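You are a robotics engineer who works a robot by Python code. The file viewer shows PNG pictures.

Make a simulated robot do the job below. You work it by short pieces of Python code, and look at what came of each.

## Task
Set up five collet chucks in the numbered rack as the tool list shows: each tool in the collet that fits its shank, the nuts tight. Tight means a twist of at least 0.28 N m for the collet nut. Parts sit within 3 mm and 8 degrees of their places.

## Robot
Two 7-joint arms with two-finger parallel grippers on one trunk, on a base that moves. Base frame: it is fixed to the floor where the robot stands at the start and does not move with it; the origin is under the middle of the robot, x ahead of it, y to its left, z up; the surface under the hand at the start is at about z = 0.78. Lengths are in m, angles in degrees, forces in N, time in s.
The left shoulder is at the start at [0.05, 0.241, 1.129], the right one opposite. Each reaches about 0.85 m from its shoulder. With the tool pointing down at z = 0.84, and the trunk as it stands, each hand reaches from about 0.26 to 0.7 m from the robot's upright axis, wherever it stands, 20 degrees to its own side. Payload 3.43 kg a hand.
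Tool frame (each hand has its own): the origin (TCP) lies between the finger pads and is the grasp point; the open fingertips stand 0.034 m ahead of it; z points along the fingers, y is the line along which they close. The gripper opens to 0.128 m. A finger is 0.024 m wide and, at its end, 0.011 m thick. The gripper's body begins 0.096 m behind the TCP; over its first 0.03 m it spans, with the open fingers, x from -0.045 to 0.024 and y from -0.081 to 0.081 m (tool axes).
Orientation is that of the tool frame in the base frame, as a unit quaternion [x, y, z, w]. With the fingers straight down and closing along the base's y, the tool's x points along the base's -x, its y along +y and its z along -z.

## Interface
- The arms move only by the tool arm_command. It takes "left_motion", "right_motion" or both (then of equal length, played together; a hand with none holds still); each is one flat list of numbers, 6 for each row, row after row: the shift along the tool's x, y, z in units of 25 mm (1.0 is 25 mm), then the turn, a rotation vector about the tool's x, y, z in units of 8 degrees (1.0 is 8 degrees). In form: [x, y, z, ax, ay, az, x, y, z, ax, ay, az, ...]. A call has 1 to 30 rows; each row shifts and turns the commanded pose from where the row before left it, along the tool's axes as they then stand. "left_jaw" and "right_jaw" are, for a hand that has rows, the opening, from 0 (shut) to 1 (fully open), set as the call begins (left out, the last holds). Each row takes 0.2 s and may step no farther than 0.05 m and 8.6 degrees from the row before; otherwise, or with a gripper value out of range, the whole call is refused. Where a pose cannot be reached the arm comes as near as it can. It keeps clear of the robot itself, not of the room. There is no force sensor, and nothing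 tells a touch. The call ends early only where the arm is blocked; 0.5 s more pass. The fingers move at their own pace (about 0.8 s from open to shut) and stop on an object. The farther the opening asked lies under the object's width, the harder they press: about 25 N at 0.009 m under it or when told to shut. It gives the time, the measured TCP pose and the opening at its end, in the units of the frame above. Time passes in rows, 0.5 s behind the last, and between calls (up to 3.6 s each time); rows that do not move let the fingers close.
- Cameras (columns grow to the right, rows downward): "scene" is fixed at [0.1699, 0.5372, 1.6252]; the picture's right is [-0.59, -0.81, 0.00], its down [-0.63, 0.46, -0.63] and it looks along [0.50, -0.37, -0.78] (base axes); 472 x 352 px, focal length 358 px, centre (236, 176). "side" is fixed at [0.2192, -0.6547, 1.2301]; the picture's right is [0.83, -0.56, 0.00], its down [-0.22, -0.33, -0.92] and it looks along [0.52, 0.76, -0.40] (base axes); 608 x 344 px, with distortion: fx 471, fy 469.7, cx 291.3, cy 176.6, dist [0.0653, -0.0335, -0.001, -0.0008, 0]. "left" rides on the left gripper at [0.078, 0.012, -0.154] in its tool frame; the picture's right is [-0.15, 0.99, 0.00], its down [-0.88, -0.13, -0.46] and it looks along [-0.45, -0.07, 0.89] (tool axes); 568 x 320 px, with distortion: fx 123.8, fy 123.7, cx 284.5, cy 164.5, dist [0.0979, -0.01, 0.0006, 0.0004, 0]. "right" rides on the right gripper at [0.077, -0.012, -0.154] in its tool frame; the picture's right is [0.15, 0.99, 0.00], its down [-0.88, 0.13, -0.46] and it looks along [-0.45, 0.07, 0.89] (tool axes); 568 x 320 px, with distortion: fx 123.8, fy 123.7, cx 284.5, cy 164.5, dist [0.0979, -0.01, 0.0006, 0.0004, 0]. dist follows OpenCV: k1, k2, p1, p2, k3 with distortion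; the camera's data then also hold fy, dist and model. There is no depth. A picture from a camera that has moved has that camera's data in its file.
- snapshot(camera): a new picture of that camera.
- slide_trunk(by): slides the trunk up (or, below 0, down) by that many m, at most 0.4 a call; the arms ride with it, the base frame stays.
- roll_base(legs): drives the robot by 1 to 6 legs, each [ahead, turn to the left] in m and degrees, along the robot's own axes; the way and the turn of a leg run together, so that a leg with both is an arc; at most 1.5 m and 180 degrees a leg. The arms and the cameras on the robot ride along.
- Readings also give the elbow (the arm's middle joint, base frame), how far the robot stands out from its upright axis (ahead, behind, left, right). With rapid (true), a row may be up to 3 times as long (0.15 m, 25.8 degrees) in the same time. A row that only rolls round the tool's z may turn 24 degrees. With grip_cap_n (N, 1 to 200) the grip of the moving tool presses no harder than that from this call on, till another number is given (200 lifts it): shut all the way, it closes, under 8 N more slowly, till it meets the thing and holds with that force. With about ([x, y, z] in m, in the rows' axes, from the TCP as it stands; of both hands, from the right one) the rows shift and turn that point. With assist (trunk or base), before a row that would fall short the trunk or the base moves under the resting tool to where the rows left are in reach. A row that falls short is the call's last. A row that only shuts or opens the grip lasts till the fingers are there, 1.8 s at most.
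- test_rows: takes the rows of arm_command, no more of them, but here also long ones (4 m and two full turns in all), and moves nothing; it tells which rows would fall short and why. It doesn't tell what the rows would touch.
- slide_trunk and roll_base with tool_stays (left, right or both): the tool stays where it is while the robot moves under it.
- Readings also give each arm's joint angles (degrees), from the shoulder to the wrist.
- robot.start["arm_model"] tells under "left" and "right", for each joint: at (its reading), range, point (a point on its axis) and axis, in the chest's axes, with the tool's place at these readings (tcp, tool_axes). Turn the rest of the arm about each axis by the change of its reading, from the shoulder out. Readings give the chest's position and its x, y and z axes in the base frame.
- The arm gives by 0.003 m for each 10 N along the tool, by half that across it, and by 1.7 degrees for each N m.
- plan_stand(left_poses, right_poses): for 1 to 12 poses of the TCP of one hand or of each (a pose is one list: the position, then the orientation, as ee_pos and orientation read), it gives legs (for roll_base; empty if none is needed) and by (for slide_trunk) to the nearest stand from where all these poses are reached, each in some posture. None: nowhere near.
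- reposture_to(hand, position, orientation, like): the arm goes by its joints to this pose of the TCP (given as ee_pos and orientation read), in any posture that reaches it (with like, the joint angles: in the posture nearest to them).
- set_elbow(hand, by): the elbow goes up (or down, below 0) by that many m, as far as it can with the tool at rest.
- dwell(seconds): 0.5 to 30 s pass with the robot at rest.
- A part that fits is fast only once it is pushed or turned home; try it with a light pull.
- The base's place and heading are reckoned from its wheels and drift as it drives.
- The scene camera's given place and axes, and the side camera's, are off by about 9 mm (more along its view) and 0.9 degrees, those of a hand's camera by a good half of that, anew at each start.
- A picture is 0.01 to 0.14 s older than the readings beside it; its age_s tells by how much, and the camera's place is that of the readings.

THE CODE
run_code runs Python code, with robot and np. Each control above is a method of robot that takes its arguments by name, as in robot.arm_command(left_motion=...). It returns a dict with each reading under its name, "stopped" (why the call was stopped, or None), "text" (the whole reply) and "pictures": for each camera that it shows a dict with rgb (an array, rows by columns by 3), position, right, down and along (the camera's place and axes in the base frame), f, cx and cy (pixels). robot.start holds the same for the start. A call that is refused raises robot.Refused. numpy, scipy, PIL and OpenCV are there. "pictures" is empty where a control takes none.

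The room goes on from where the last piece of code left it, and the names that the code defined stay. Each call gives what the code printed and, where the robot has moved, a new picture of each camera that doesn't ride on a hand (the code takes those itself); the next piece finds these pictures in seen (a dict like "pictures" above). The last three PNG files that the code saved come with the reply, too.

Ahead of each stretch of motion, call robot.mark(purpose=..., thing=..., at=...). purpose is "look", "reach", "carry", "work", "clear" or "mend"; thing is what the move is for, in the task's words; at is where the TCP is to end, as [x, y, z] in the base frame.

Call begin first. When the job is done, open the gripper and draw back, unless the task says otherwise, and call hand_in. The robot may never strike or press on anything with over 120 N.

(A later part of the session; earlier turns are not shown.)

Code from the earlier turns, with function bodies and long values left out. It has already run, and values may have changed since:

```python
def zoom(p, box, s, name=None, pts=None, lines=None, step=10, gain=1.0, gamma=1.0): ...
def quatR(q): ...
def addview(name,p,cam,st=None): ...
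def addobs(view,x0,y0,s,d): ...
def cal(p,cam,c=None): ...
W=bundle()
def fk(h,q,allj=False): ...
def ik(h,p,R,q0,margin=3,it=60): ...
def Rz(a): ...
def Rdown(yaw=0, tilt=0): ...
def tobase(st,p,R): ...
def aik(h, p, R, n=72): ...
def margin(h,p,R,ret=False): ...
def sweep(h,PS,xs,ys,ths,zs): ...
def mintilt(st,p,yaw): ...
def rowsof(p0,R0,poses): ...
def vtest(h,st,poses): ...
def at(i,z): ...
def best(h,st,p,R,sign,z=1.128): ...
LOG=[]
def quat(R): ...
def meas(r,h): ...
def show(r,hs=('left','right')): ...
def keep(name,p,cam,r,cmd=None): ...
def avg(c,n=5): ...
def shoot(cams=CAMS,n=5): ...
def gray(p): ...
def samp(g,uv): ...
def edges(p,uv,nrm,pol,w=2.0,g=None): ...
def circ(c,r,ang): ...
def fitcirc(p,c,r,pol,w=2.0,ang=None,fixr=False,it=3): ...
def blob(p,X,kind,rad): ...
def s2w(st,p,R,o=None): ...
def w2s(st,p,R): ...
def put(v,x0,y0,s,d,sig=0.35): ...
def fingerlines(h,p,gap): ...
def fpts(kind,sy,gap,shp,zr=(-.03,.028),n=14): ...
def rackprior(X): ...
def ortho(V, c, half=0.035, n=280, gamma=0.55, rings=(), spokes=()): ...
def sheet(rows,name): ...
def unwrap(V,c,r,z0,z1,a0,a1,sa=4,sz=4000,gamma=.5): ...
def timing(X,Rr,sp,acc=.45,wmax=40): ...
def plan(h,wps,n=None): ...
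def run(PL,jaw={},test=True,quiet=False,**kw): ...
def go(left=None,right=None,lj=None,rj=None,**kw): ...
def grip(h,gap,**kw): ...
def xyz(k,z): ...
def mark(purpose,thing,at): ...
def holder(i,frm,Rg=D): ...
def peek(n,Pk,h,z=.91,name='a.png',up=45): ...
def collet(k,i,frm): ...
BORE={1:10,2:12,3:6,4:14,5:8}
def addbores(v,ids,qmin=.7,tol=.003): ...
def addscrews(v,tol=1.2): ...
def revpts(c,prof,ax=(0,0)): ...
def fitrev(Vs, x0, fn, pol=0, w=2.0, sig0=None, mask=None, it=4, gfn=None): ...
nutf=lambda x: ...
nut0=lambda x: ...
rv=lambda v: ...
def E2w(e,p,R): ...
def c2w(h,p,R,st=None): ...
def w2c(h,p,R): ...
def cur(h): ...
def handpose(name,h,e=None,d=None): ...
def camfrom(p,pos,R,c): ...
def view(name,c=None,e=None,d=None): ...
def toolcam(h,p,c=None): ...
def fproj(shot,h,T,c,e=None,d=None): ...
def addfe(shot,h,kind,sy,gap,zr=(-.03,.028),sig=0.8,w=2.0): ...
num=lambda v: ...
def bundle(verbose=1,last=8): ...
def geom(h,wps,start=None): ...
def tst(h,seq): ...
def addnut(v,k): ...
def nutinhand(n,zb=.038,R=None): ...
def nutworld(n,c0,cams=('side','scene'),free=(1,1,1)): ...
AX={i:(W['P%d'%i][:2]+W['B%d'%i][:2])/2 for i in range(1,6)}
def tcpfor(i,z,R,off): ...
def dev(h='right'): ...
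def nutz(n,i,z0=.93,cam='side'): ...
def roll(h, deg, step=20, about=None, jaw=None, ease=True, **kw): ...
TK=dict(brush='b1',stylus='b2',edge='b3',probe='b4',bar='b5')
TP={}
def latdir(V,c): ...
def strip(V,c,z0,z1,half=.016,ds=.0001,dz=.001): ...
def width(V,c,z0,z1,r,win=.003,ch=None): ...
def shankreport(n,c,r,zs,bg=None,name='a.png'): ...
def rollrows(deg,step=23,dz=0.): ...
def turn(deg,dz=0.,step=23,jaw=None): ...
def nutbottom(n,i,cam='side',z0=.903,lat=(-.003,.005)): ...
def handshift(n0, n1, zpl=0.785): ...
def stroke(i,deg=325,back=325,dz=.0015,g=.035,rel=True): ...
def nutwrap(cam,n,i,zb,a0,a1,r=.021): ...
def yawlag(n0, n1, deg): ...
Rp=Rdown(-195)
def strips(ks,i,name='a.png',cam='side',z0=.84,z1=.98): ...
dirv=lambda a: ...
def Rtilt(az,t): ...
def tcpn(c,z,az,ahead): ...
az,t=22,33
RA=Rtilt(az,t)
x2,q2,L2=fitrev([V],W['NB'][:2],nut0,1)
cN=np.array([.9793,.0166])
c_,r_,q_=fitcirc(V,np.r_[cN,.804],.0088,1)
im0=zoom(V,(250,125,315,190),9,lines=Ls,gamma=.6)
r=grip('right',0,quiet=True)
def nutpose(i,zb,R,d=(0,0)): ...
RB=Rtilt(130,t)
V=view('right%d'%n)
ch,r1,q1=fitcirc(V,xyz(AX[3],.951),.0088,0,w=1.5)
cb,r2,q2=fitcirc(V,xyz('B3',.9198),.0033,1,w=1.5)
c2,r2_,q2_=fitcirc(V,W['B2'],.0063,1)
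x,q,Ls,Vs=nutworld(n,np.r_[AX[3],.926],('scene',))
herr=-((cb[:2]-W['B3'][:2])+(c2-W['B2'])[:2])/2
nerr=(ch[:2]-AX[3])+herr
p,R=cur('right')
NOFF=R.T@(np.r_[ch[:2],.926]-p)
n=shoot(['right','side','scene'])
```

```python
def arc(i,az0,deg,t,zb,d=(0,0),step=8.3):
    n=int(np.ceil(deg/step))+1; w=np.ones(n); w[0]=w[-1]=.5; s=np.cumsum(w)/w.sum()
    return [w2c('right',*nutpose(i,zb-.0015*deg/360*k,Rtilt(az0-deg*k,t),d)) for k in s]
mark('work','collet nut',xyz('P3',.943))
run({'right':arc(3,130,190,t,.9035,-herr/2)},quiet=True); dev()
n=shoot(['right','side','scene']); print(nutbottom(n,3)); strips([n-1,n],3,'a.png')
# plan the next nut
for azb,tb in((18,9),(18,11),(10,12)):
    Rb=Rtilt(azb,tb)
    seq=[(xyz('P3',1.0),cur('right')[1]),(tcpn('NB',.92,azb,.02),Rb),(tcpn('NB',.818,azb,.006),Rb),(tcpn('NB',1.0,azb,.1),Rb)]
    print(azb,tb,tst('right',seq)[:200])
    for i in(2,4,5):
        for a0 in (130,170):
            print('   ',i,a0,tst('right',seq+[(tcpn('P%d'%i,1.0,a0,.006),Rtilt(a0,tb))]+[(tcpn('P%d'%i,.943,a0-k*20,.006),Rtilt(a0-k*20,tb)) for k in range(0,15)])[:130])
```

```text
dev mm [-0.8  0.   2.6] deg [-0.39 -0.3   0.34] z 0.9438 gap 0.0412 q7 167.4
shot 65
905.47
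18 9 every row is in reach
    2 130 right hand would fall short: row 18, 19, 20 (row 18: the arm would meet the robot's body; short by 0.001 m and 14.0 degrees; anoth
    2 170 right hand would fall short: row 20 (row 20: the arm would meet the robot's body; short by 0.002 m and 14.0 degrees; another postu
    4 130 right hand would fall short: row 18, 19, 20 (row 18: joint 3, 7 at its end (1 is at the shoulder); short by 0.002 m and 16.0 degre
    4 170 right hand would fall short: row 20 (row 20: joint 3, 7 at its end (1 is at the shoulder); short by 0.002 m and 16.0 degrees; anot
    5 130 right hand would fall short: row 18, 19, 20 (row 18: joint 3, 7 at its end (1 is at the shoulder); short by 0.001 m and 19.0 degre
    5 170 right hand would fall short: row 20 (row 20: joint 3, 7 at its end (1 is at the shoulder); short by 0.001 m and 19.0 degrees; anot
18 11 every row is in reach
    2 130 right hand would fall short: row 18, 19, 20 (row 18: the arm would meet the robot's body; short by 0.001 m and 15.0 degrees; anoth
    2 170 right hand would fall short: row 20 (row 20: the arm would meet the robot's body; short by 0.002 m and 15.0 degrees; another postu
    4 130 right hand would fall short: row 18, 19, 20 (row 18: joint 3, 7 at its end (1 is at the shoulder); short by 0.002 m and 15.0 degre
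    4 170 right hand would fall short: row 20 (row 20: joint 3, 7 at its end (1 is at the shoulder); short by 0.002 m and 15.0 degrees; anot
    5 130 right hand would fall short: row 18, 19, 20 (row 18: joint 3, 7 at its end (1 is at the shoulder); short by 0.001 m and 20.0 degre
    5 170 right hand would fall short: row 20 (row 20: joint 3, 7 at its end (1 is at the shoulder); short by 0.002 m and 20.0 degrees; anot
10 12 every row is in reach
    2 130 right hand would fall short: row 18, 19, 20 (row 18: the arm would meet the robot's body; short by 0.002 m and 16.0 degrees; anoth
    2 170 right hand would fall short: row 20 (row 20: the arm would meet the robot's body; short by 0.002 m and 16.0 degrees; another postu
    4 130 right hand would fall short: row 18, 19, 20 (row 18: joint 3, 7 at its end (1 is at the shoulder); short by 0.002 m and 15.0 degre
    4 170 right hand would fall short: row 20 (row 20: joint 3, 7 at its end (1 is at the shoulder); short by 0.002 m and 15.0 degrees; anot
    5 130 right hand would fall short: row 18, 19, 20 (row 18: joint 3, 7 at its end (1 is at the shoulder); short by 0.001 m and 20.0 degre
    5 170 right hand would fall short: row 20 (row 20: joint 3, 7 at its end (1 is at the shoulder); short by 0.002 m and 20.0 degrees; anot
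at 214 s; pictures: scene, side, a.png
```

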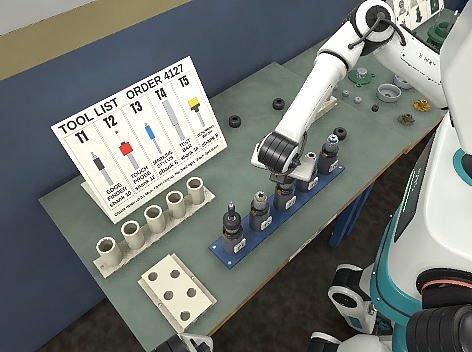

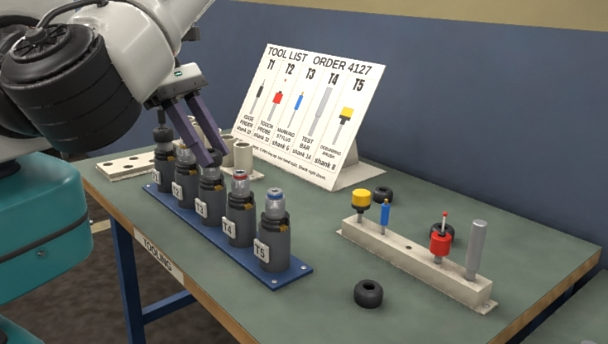

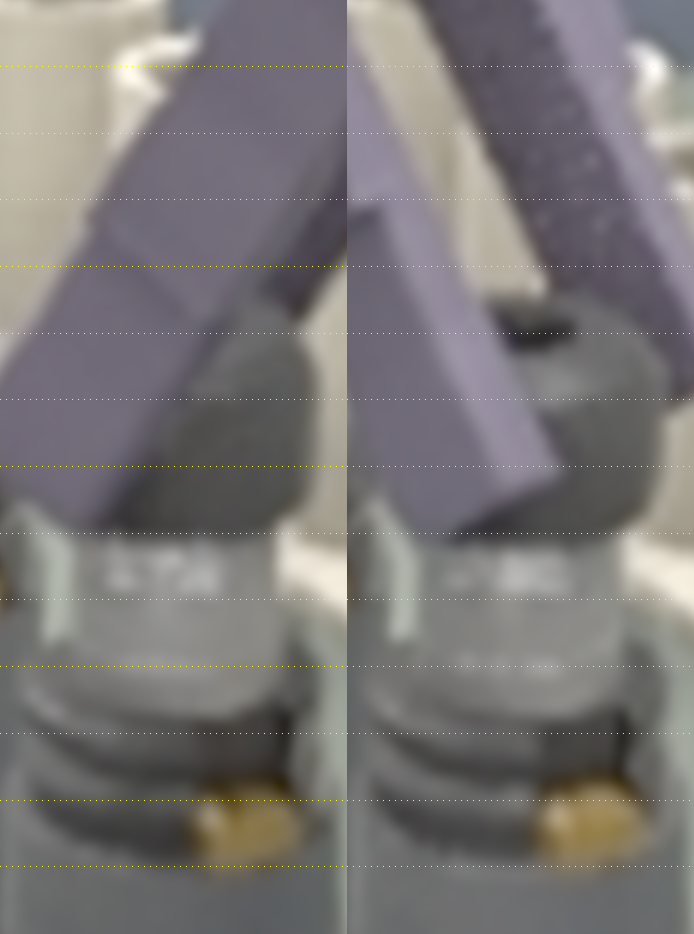

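```python
TURNED={1:1805,3:190}
mark('clear','collet nut',xyz('P3',1.0)); grip('right',.06,quiet=True)
az,t=18,10; RA=Rtilt(az,t); p,R=cur('right')
mark('reach','collet nut',tcpn('NB',.8183,az,.005))
go(right=[(p+[0,0,.06],R,.15,.03),(tcpn('NB',.95,az,.05),RA,.22,.06),(tcpn('NB',.86,az,.008),RA,.15,0),(tcpn('NB',.8183,az,.005),RA,.08)],quiet=True); dev()
def looknut(k):
    n=shoot(['right']); V=view('right%d'%n); x,q,Ls=fitrev([V],W[k][:2],nut0,1); c_,r_,q_=fitcirc(V,np.r_[x,.804],.0088,1)
    print('outline',((x-W[k][:2])*1000).round(1),round(q,2),'hole',((c_[:2]-W[k][:2])*1000).round(1),round(q_,2))
    p,R=cur('right'); o=R.T@(np.r_[(x*q+c_[:2]*q_)/(q+q_),.779]-p); print('in hand',o); assert abs(o[1])<.003; o[1]=0
    return o,zoom(V,(250,125,315,190),9,lines=Ls,gamma=.6)
NOFF,im0=looknut('NB')
mark('carry','collet nut',xyz('P2',.943)); r=grip('right',0,quiet=True); print(r['right_finger_gap']); assert .038<r['right_finger_gap']<.045
RB=Rtilt(140,t)
go(right=[(tcpn('NB',.9,az,.015),RA,.15,.04),(tcpn('NB',.995,az,.15),Rtilt(50,t),.22,.06),nutpose(2,.955,RB)+(.2,.015),nutpose(2,.926,RB)+(.07,)],quiet=True); dev()
n=shoot(['right','side','scene']); peek(n,'B2','right',name='a.png')
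def nutcheck(n,i):
    o=[]
    for cam in('side','scene'):
        x,q,Ls,Vs=nutworld(n,np.r_[AX[i],.926],(cam,)); l=latdir(Vs[0],x); ch,r1,q1=fitcirc(Vs[0],xyz(AX[i],.951),.0088,1,w=2)
        print(cam,'lat',l[:2].round(2),'outline',round((x[:2]-AX[i])@l[:2]*1000,1),round(q,2),'z',round(x[2],4),'hole',round((ch[:2]-AX[i])@l[:2]*1000,1),round(q1,2))
    V=view('right%d'%n)
    for j in (i-1,i+1):
        if j in BORE and j not in TURNED:
            c2,r2_,q2_=fitcirc(V,W['B%d'%j],BORE[j]/2000+.0003,1); print('B%d'%j,((c2-W['B%d'%j])[:2]*1000).round(1),round(q2_,2))
nutcheck(n,2); strips([n],2,'b.png')
```

```text
dev mm [-2.2  1.6 -0.9] deg [0.02 0.13 0.11] z 0.8174 gap 0.0599 q7 18.9
shot 66
outline [-0.2 -0.5] 0.64 hole [-0.6 -0.5] 0.85
in hand [-0.0024  0.0004  0.0395]
0.0414
   dev mm [-0.9  0.6  0.8] deg [ 0.4  -0.25 -0.1 ] z 0.9661 gap 0.0414 q7 -43.1
shot 67
side lat [ 0.94 -0.35] outline -1.6 0.6 z 0.9259 hole 0.4 0.35
scene lat [-0.69 -0.72] outline -0.5 0.79 z 0.9252 hole -1.9 0.58
at 225 s; pictures: scene, side, a.png, b.png
```

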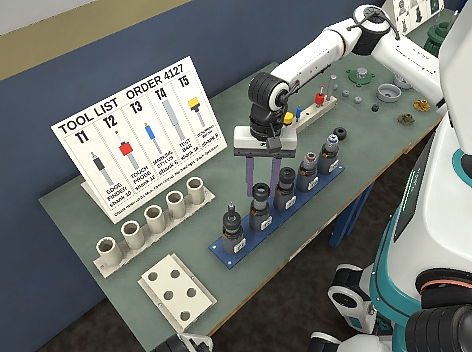

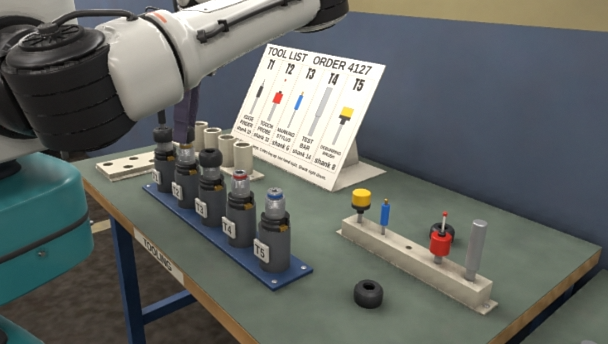

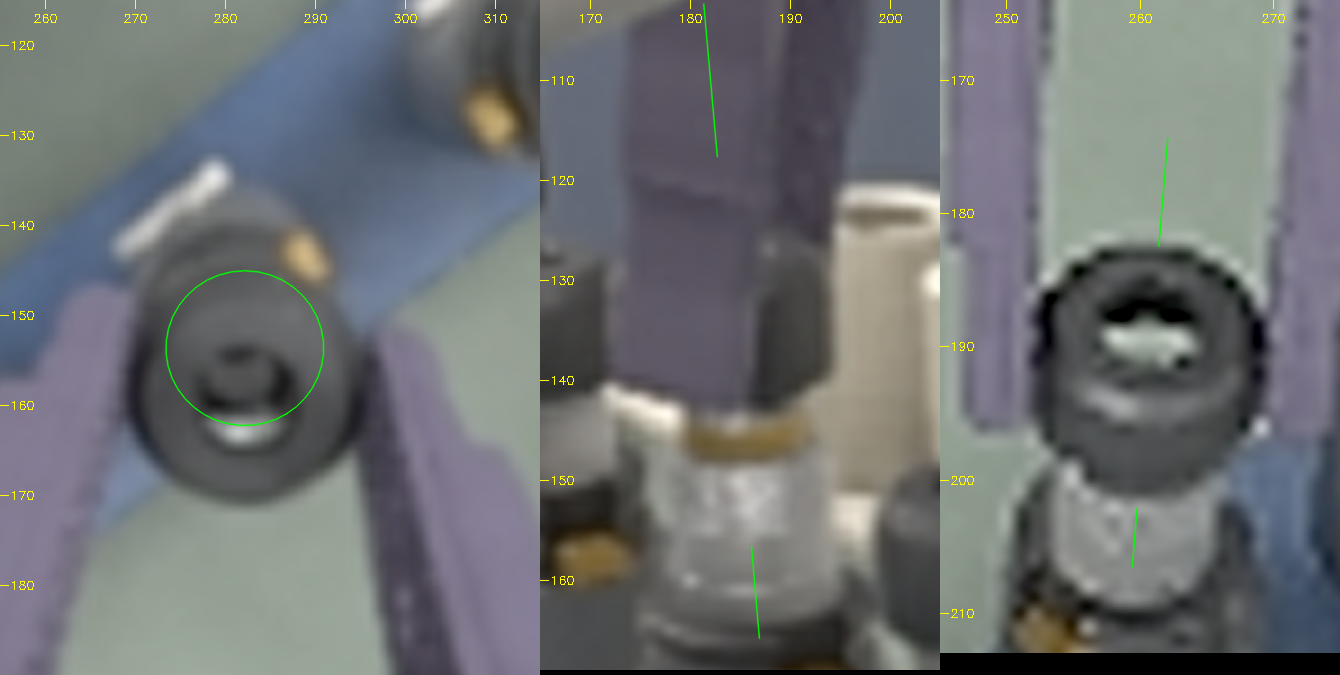

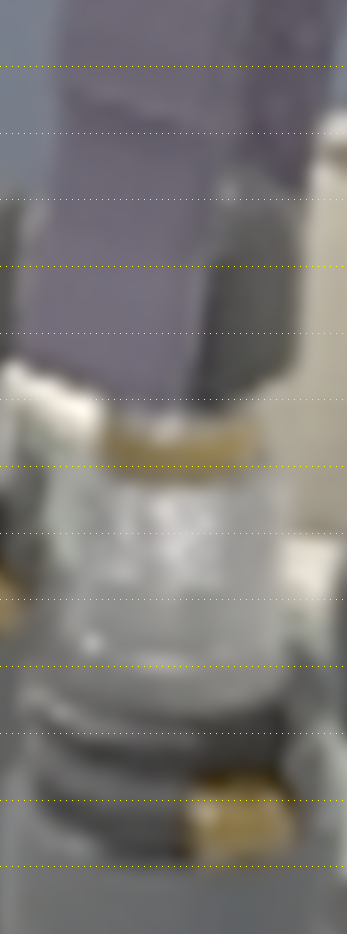

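```python
corr=np.array([.0013,-.0018]); NOFF=NOFF-RB.T@np.r_[corr/2,0]; NOFF[1]=0
go(right=[nutpose(2,.916,RB,corr/2)+(.04,0),nutpose(2,.9033,RB,corr/2)+(.02,)],quiet=True); d,_=dev()
n=shoot(['right','side','scene']); zb=nutbottom(n,2,lat=(0.004,.009)); print(zb); strips([n-1,n],2,'a.png')
if d[2]<.0048:
    mark('work','collet nut',xyz('P2',.943))
    run({'right':arc(2,140,210,t,.9033,corr/4)},quiet=True); dev(); TURNED[2]=210
    n=shoot(['right','side','scene']); print(nutbottom(n,2)); strips([n-2,n-1,n],2,'a.png')
```

```text
dev mm [-1.6  2.1  1.7] deg [ 0.02  0.02 -0.09] z 0.9443 gap 0.0415 q7 -43.5
shot 68
905.41
   dev mm [-0.  -1.2  1.8] deg [-0.28 -0.16  0.38] z 0.9435 gap 0.0411 q7 164.0
shot 69
904.46
at 232 s; pictures: scene, side, a.png
```

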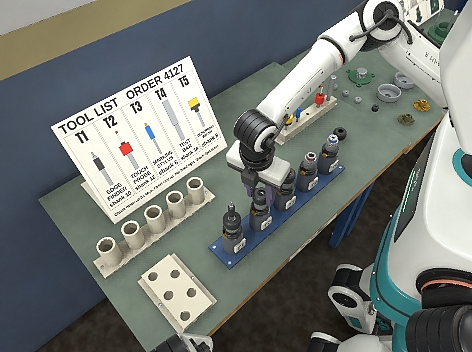

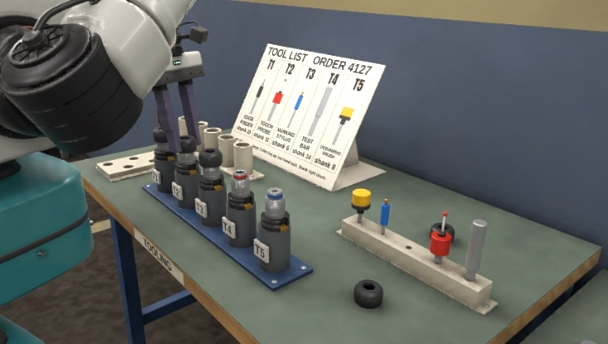

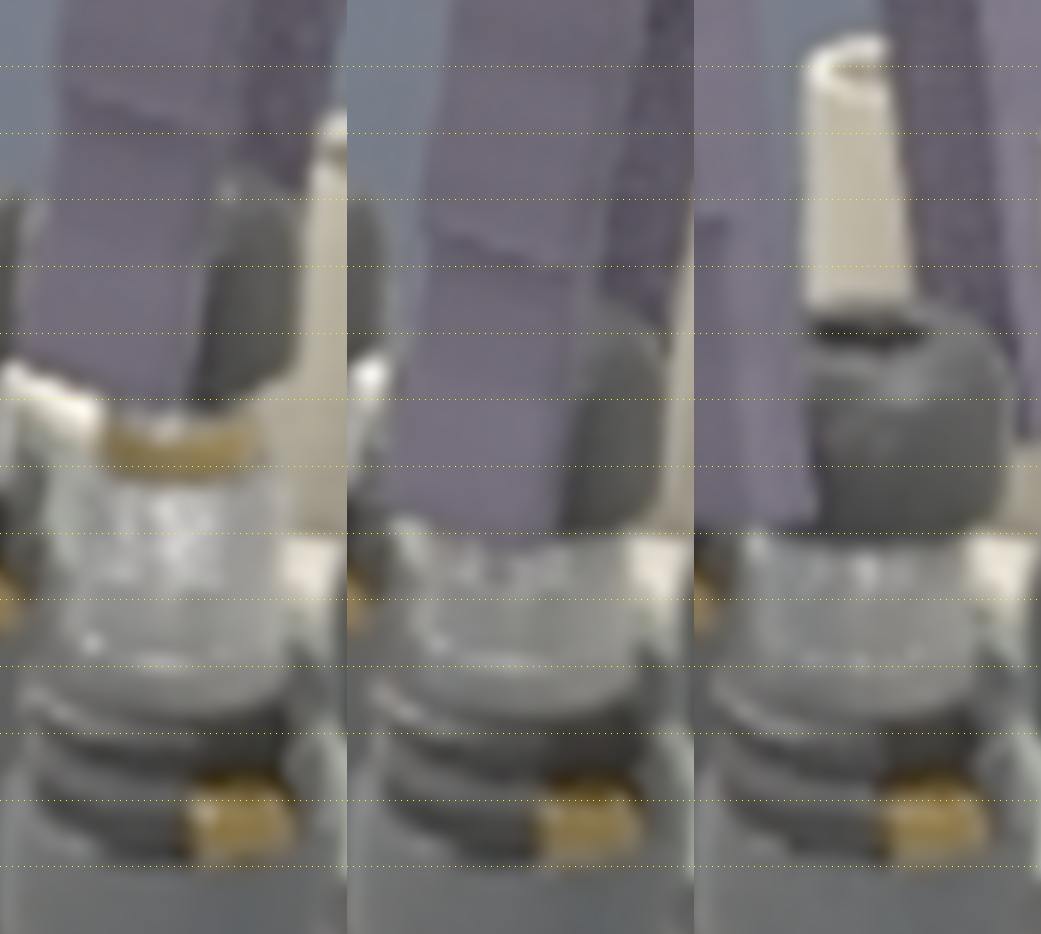

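```python
def fetchnut(k,i,yp,yq,via):
    RA=Rdown(yp); RB=Rdown(yq); p,R=cur('right')
    print(tst('right',[(p+[0,0,.06],R),(xyz(k,.96),RA),(xyz(k,.8175),RA),(xyz(k,.99),RA),(xyz(AX[i],.99),RB),(xyz(AX[i],.94),RB)]+[(xyz(AX[i],.94),Rdown(yq-30*j)) for j in range(1,8)]))
    mark('clear','collet nut',p+[0,0,.06]); grip('right',.058,quiet=True)
    mark('reach','collet nut',xyz(k,.8175))
    go(right=[(p+[0,0,.06],R,.15,.03),(xyz(k,.97),RA,.22,.05),(xyz(k,.86),RA,.16,0),(xyz(k,.8175),RA,.08)],quiet=True); dev()
    global NOFF
    NOFF,im0=looknut(k)
    mark('carry','collet nut',xyz('P%d'%i,.943)); r=grip('right',0,quiet=True); print(r['right_finger_gap']); assert .038<r['right_finger_gap']<.045
    go(right=[(xyz(k,.995),Rdown(yp+.3*(yq-yp)),.18,.05),nutpose(i,.955,RB)+(.22,.015),nutpose(i,.926,RB)+(.07,)],quiet=True); dev()
    n=shoot(['right','side','scene']); peek(n,'B%d'%i,'right',name='a.png'); nutcheck(n,i); strips([n],i,'b.png'); return n,RB
n,RB=fetchnut('NC',4,-150,-20,None)
```

```text
every row is in reach
   dev mm [-0.2  0.5 -1.1] deg [ 0.03 -0.11 -0.14] z 0.8164 gap 0.0582 q7 -8.8
shot 70
outline [-0.9 -0.7] 0.72 hole [-0.7 -0.4] 1.0
in hand [-0.001   0.0001  0.0385]
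0.0421
   dev mm [-1.7 -0.2 -2. ] deg [0.13 0.09 0.39] z 0.9625 gap 0.0421 q7 -64.1
shot 71
side lat [ 0.89 -0.46] outline -0.9 0.73 z 0.9258 hole 0.5 0.25
scene lat [-0.81 -0.58] outline 1.3 0.54 z 0.9257 hole 1.2 0.62
B5 [ 0.8 -0.9] 1.0
at 243 s; pictures: scene, side, a.png, b.png
```

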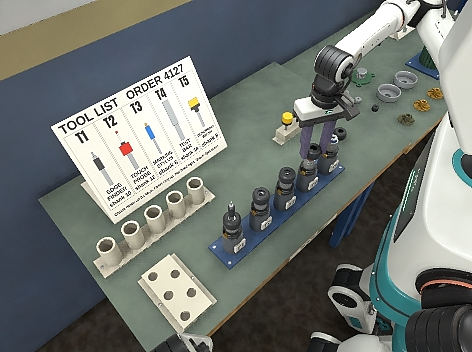

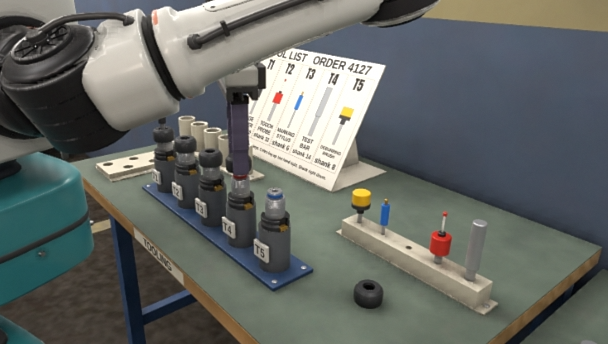

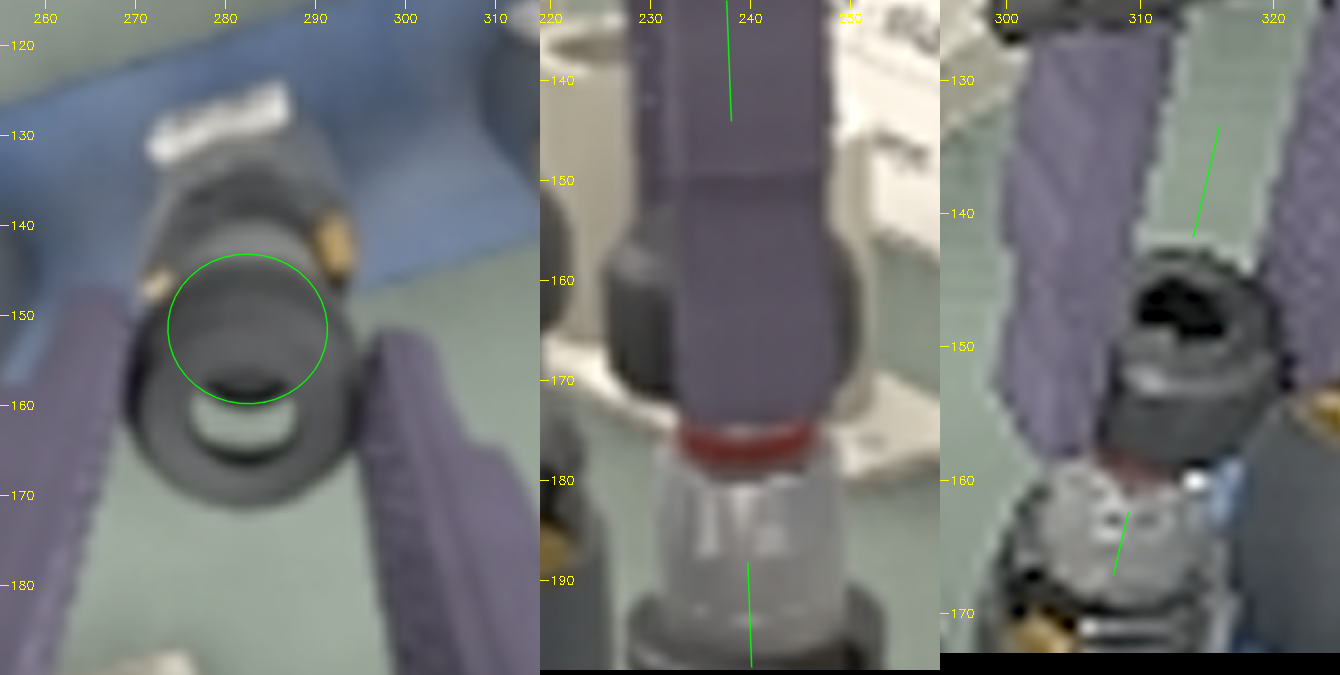

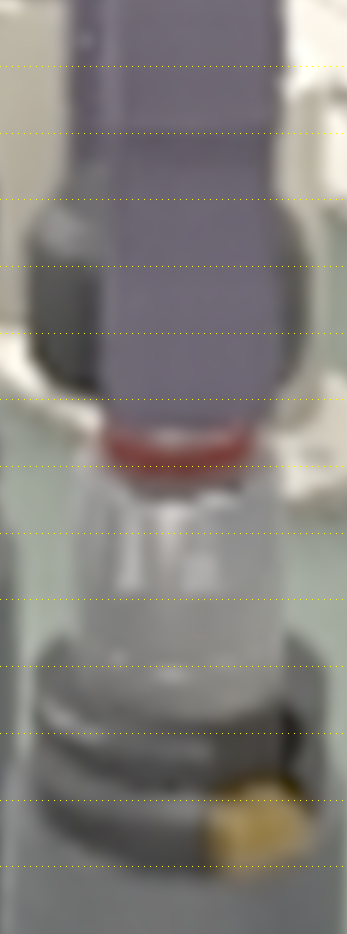

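```python
def startnut(i,RB,corr,deg=225):
    corr=np.array(corr)
    go(right=[nutpose(i,.916,RB,corr)+(.04,0),nutpose(i,.903,RB,corr*.7)+(.02,)],quiet=True); d,_=dev()
    n=shoot(['right','side','scene']); strips([n-1,n],i,'a.png')
    if d[2]<.0048:
        mark('work','collet nut',xyz('P%d'%i,.943))
        roll('right',deg,20,about=[NOFF[0],0,0]); dev(); TURNED[i]=deg
        n=shoot(['right','side','scene']); print(nutbottom(n,i)); strips([n-2,n-1,n],i,'a.png')
startnut(4,RB,[.0016,-.0004])
```

```text
dev mm [ 0.2 -0.8  2. ] deg [0.13 0.09 0.28] z 0.9435 gap 0.0421 q7 -63.6
shot 72
roll 225 t 247.3 None ["right joints allow a turn about the tool's z of: [20.0, -330.0]"]
   dev mm [-1.9  1.8  1. ] deg [0.41 0.01 0.09] z 0.9425 gap 0.0421 q7 157.4
shot 73
905.84
at 247 s; pictures: scene, side, a.png
```

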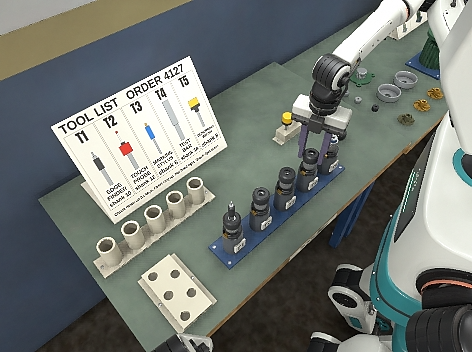

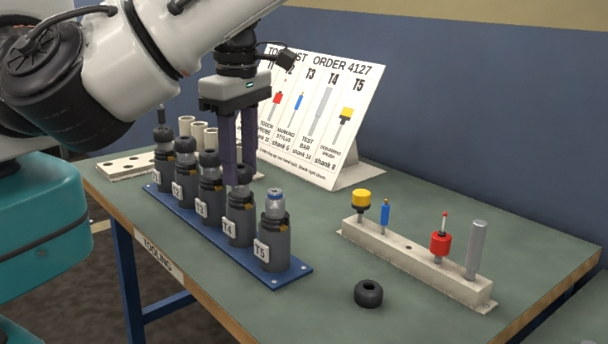

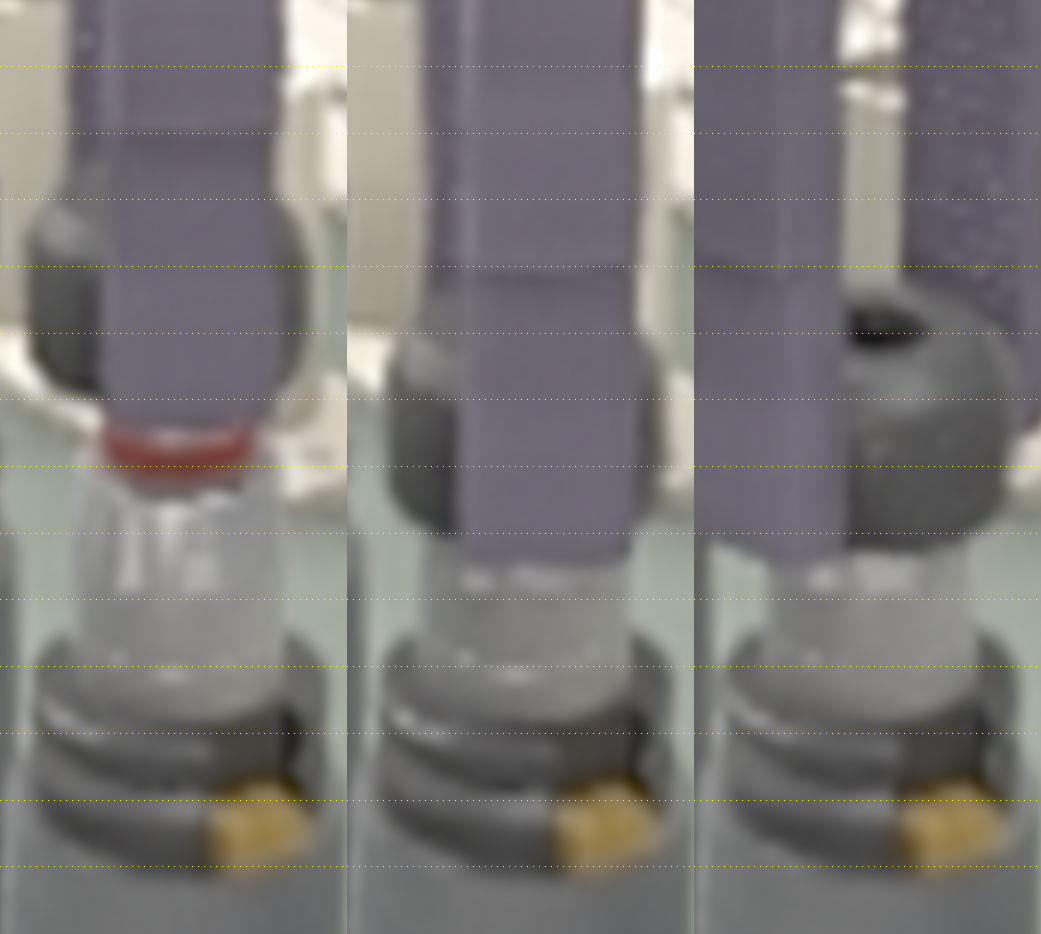

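```python
n,RB=fetchnut('NE',5,-130,-25,None)
print((W['B5'][:2]-AX[5])*1000)
```

```text
every row is in reach
   dev mm [ 0.6  1.1 -1.4] deg [ 0.05 -0.1  -0.01] z 0.8161 gap 0.0585 q7 3.3
shot 74
outline [-1.2 -0.6] 0.75 hole [-1.3 -0.3] 0.9
in hand [-0.0012 -0.0007  0.0385]
0.041
   dev mm [-0.5 -0.5 -2.4] deg [ 0.09 -0.14  0.13] z 0.9621 gap 0.041 q7 -69.5
shot 75
side lat [ 0.85 -0.53] outline 0.7 0.83 z 0.9253 hole 1.4 0.55
scene lat [-0.85 -0.53] outline -0.2 0.69 z 0.9256 hole 0.4 0.93
[0.4049 0.0311]
at 258 s; pictures: scene, side, a.png, b.png
```

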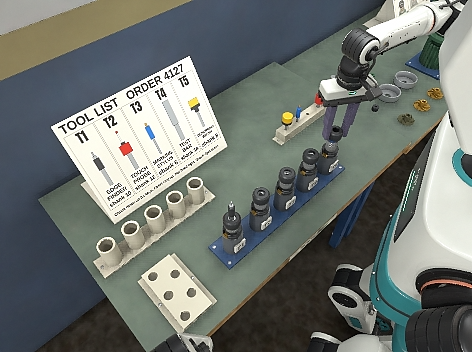

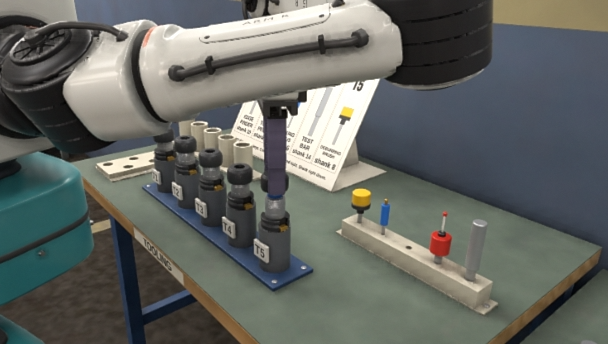

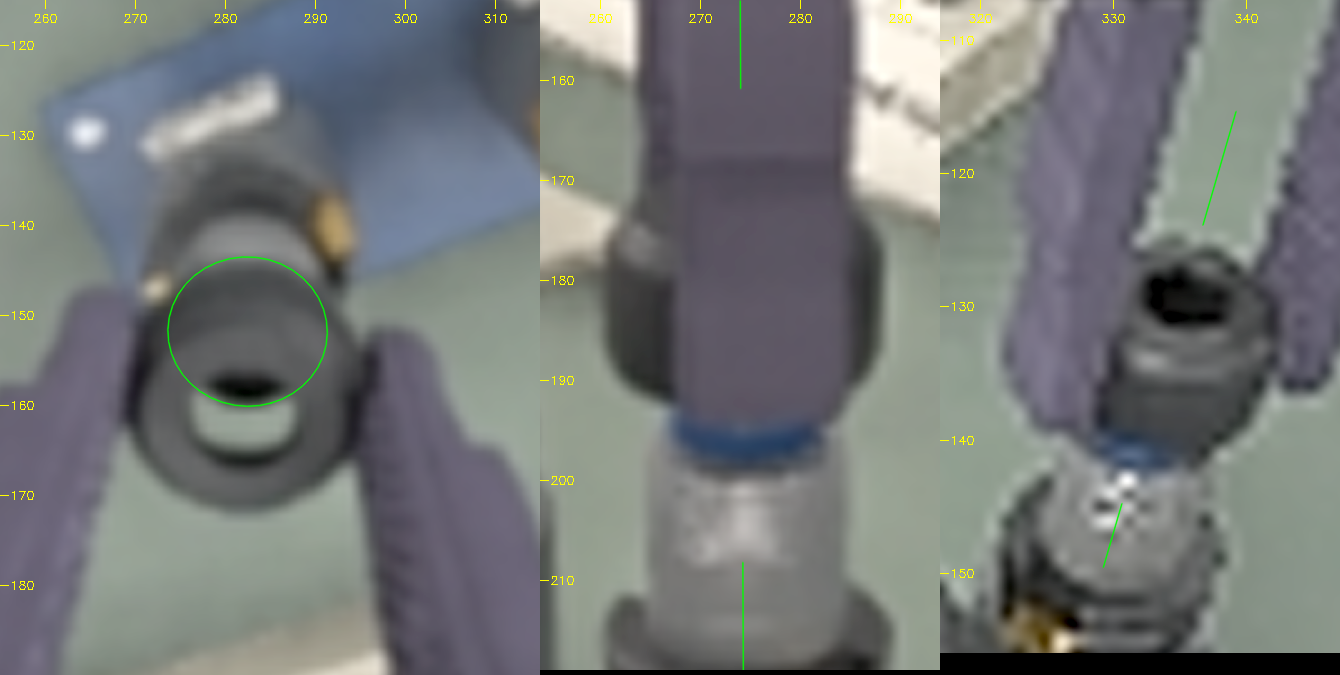

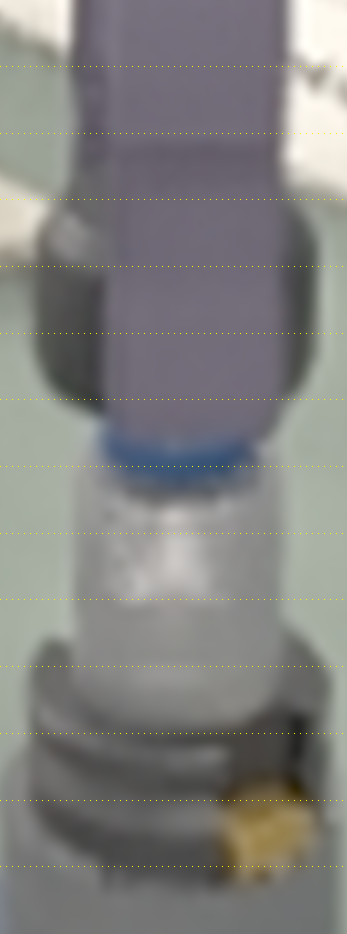

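```python
startnut(5,RB,[.0002,-.0001],220)
assert 5 in TURNED
TOOL=dict(probe=dict(i=2,z=.872,d=.029,r=.006,name='touch probe'),stylus=dict(i=3,z=.878,d=.013,r=.003,name='marking stylus'),bar=dict(i=4,z=.884,d=.020,r=.007,name='test bar'),brush=dict(i=5,z=.877,d=.032,r=.004,name='deburring brush'))
def fetchtool(k,yp,zup,opened=False,yq=-20):
    T=TOOL[k]; c=(TP[k][:2]+W[TK[k]][:2])/2; RA=Rdown(yp); RT=Rdown(yq); p,R=cur('right'); L=T['z']-.783; B='B%d'%T['i']
    print(tst('right',[(xyz(p,zup),R),(xyz(c,.99),RA),(xyz(c,T['z']),RA),(xyz(c,1.05),RA),(xyz(B,1.05),RT),(xyz(B,.97),RT)]))
    if not opened: mark('clear','collet nut',xyz(p,zup)); grip('right',.054,quiet=True)
    mark('reach',T['name'],xyz(c,T['z']))
    gap=max(T['d']+.016,.05 if zup>1.01 else 0)
    go(right=[(xyz(p,zup+.01),R,.16,.02),(xyz(c,max(.99,zup-.02)),RA,.22,.04),(xyz(c,.93),RA,.15,0),(xyz(c,T['z']),RA,.08)],rj=gap,quiet=True); dev()
    n=shoot(['right','side','scene']); V=view('right%d'%n); x0=TP[k]
    x,q,Ls=fitrev([V],c,lambda x:revpts([x[0],x[1],0],[(x0[2],x0[3]),(x0[2],x0[4])]),0); print('seen off',((x-c)*1000).round(1),round(q,2)); assert np.linalg.norm(x-c)<.004
    mark('carry',T['name'],xyz(B,.887+L)); r=grip('right',0,quiet=True); print(r['right_finger_gap']); assert abs(r['right_finger_gap']-T['d'])<.004
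    go(right=[(xyz(c,T['z']+.04),RA,.08,0),(xyz(c,.957+L),Rdown(yp+.2*(yq-yp)),.2,.04),(xyz(B,.953+L),RT,.22,.012),(xyz(B,.937+L),RT,.06)],quiet=True); dev()
    n=shoot(['right','side','scene'],8); peek(n,B,'right',z=.92,name='b.png'); shankreport(n,W[B],T['r'],[.95,.96,.97],name='c.png')
    for cam in('side','scene'): print(cam,'nut',width(view(cam+str(n)),W[B],.912,.922,.021))
    return n
n=fetchtool('probe',-110,.99)
```

```text
dev mm [ 0.4 -0.4  2.4] deg [ 0.11 -0.02  0.02] z 0.9439 gap 0.041 q7 -69.3
shot 76
roll 220 t 262.5 None ["right joints allow a turn about the tool's z of: [20.0, -320.0]"]
   dev mm [-0.7  1.   2.7] deg [0.12 0.19 0.25] z 0.9442 gap 0.041 q7 149.3
shot 77
905.0
every row is in reach
   dev mm [ 0.4  0.9 -1.6] deg [ 0.16 -0.03  0.3 ] z 0.8704 gap 0.0454 q7 -35.5
shot 78
seen off [-2.  -0.4] 0.61
0.0291
   dev mm [-1.1 -1.6 -0.6] deg [ 0.23 -0.04  0.05] z 1.0254 gap 0.0291 q7 -61.0
shot 79
side lat [ 0.94 -0.35] [(0.95, (np.float64(-0.15), np.float64(11.1)), (np.float64(-1.35), np.float64(15.1))), (0.96, (np.float64(-0.15), np.float64(11.1)), (np.float64(-1.6), np.float64(14.6))), (0.97, (np.float64(-0.55), np.float64(10.3)), (np.float64(-1.75), np.float64(14.3)))]
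scene lat [-0.69 -0.72] [(0.95, (np.float64(0.35), np.float64(12.3)), (np.float64(-1.2), np.float64(15.4))), (0.96, (np.float64(1.45), np.float64(11.7)), (np.float64(0.95), np.float64(10.5))), (0.97, (np.float64(1.35), np.float64(11.9)), (np.float64(1.7), np.float64(14.6)))]
side nut (np.float64(0.25), np.float64(41.9))
scene nut (np.float64(0.65), np.float64(43.9))
at 274 s; pictures: scene, side, a.png, b.png, c.png
```

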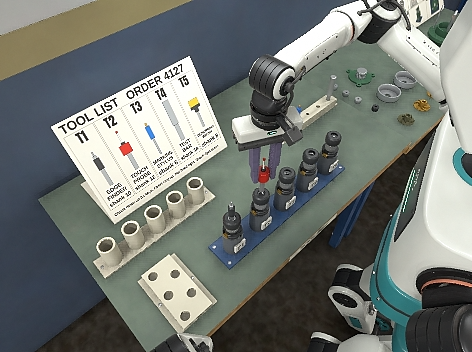

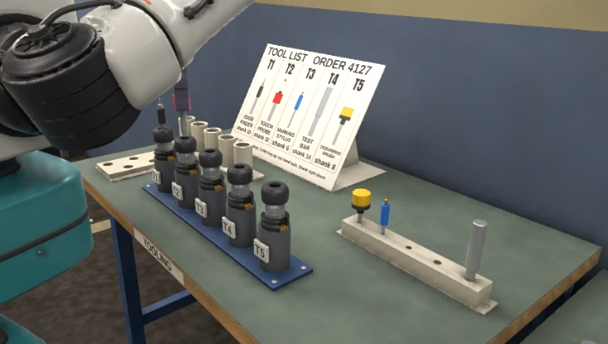

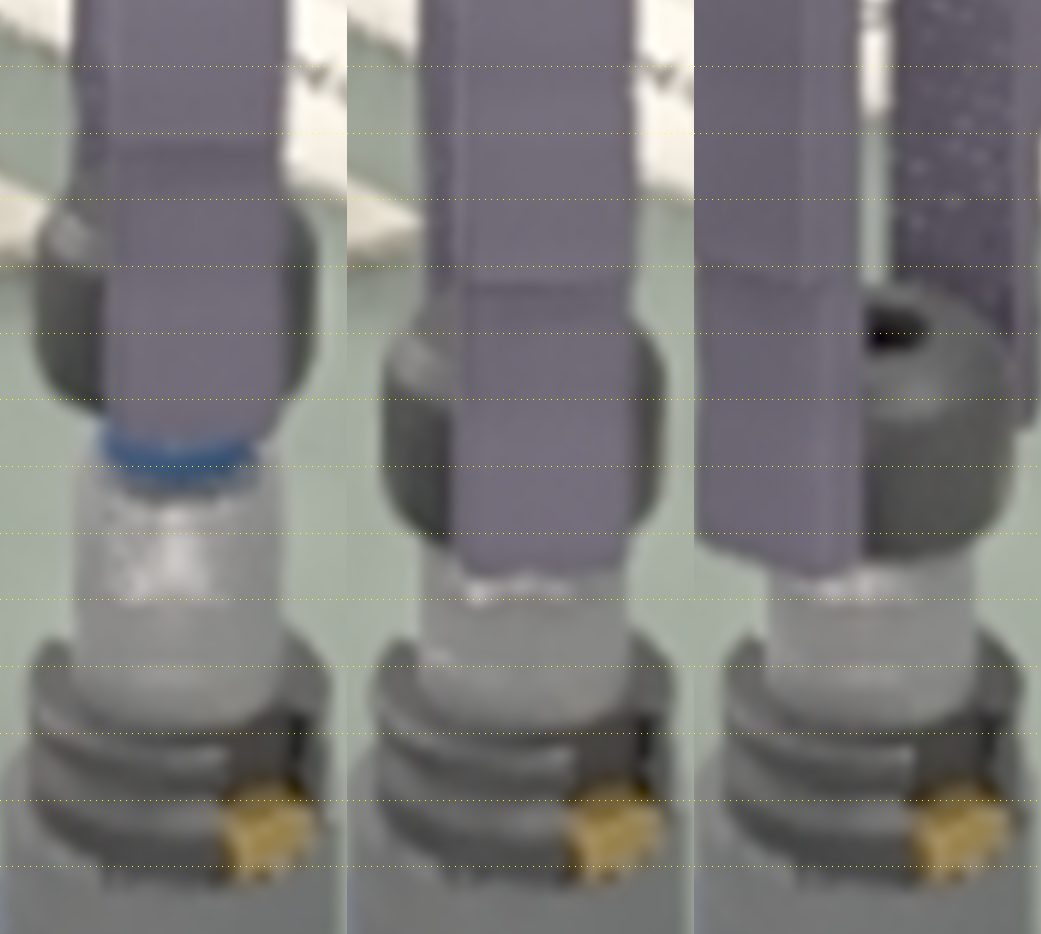

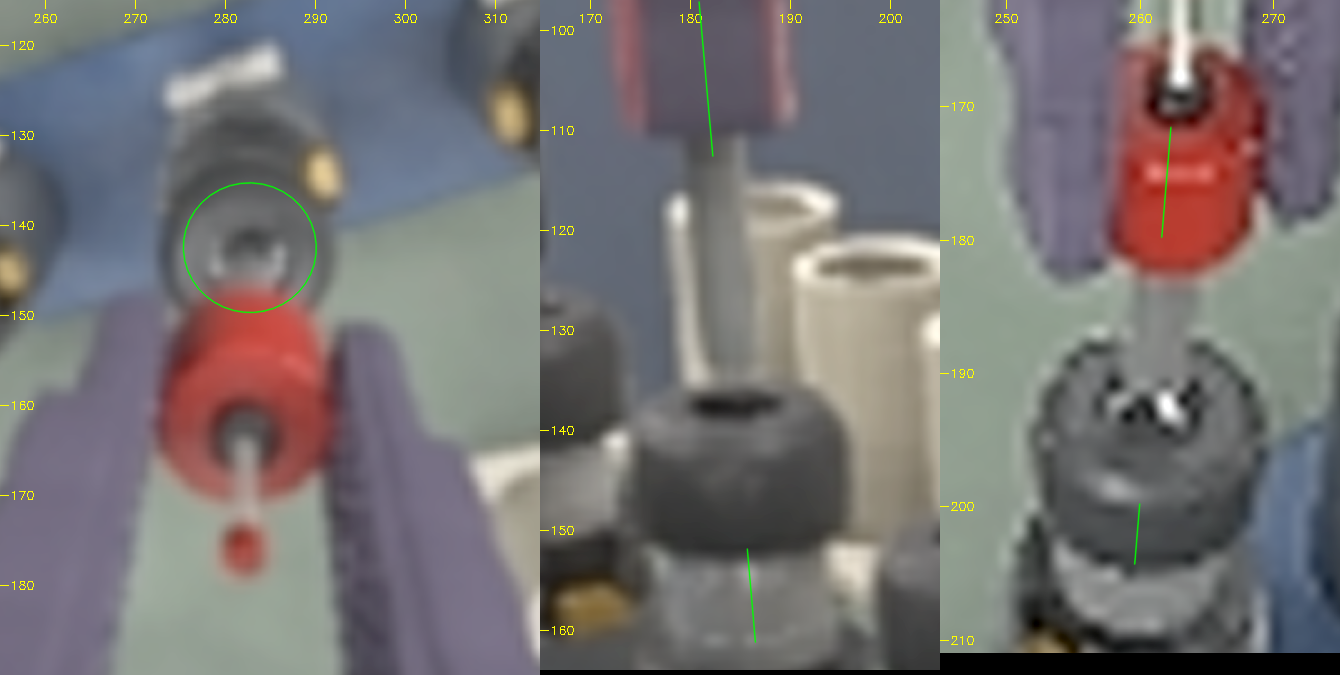

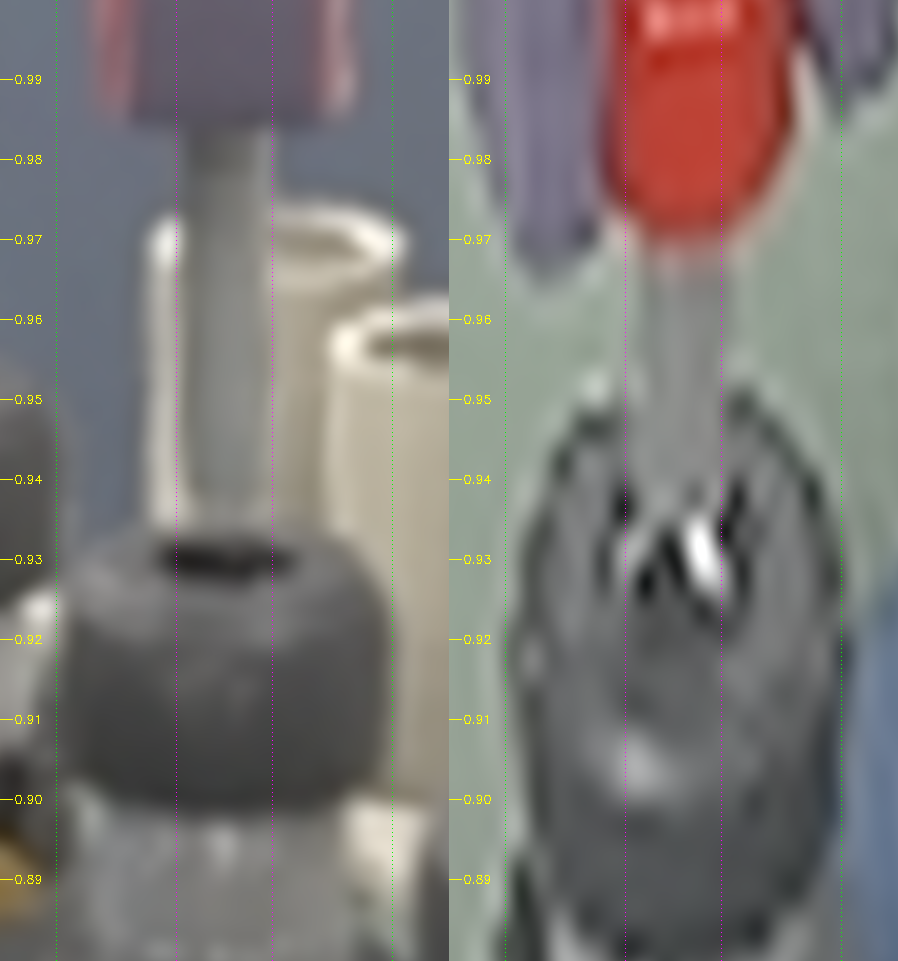

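```python
def solve2(n,i,a,b):
    M=np.array([latdir(view(c+str(n)),W['B%d'%i])[:2] for c in('side','scene')]); return np.linalg.solve(M,[a,b])/1000
def insert(k,corr):
    T=TOOL[k]; L=T['z']-.783; p,R=cur('right'); c=p[:2]+corr
    go(right=[(xyz(c,.927+L),R,.04,0),(xyz(c,.9145+L),R,.02)],quiet=True); d,_=dev(); n0=shoot(['right','side','scene'])
    if d[2]>.002: strips([n0-1,n0],T['i'],'a.png',z0=.88,z1=1.02); print('resistance at the mouth'); return False
    mark('work',T['name'],xyz(c,.887+L))
    go(right=[(xyz(c,.892+L),R,.04,0),(xyz(c,.8825+L),R,.02)],quiet=True); d,_=dev(); n=shoot(['right','side','scene'])
    strips([n0-1,n0,n],T['i'],'a.png',z0=.88,z1=1.02); print('shank end z',meas(LOG[-1],'right')[0][2]-L); return True
insert('probe',solve2(n,2,.3,-.8))
```

```text
dev mm [-0.1 -0.6 -2.3] deg [0.25 0.07 0.05] z 1.0012 gap 0.0291 q7 -60.3
shot 80
   dev mm [-0.9  0.8  2.7] deg [0.25 0.07 0.05] z 0.9742 gap 0.0291 q7 -59.5
shot 81
shank end z 0.8852
at 277 s; pictures: scene, side, a.png
```

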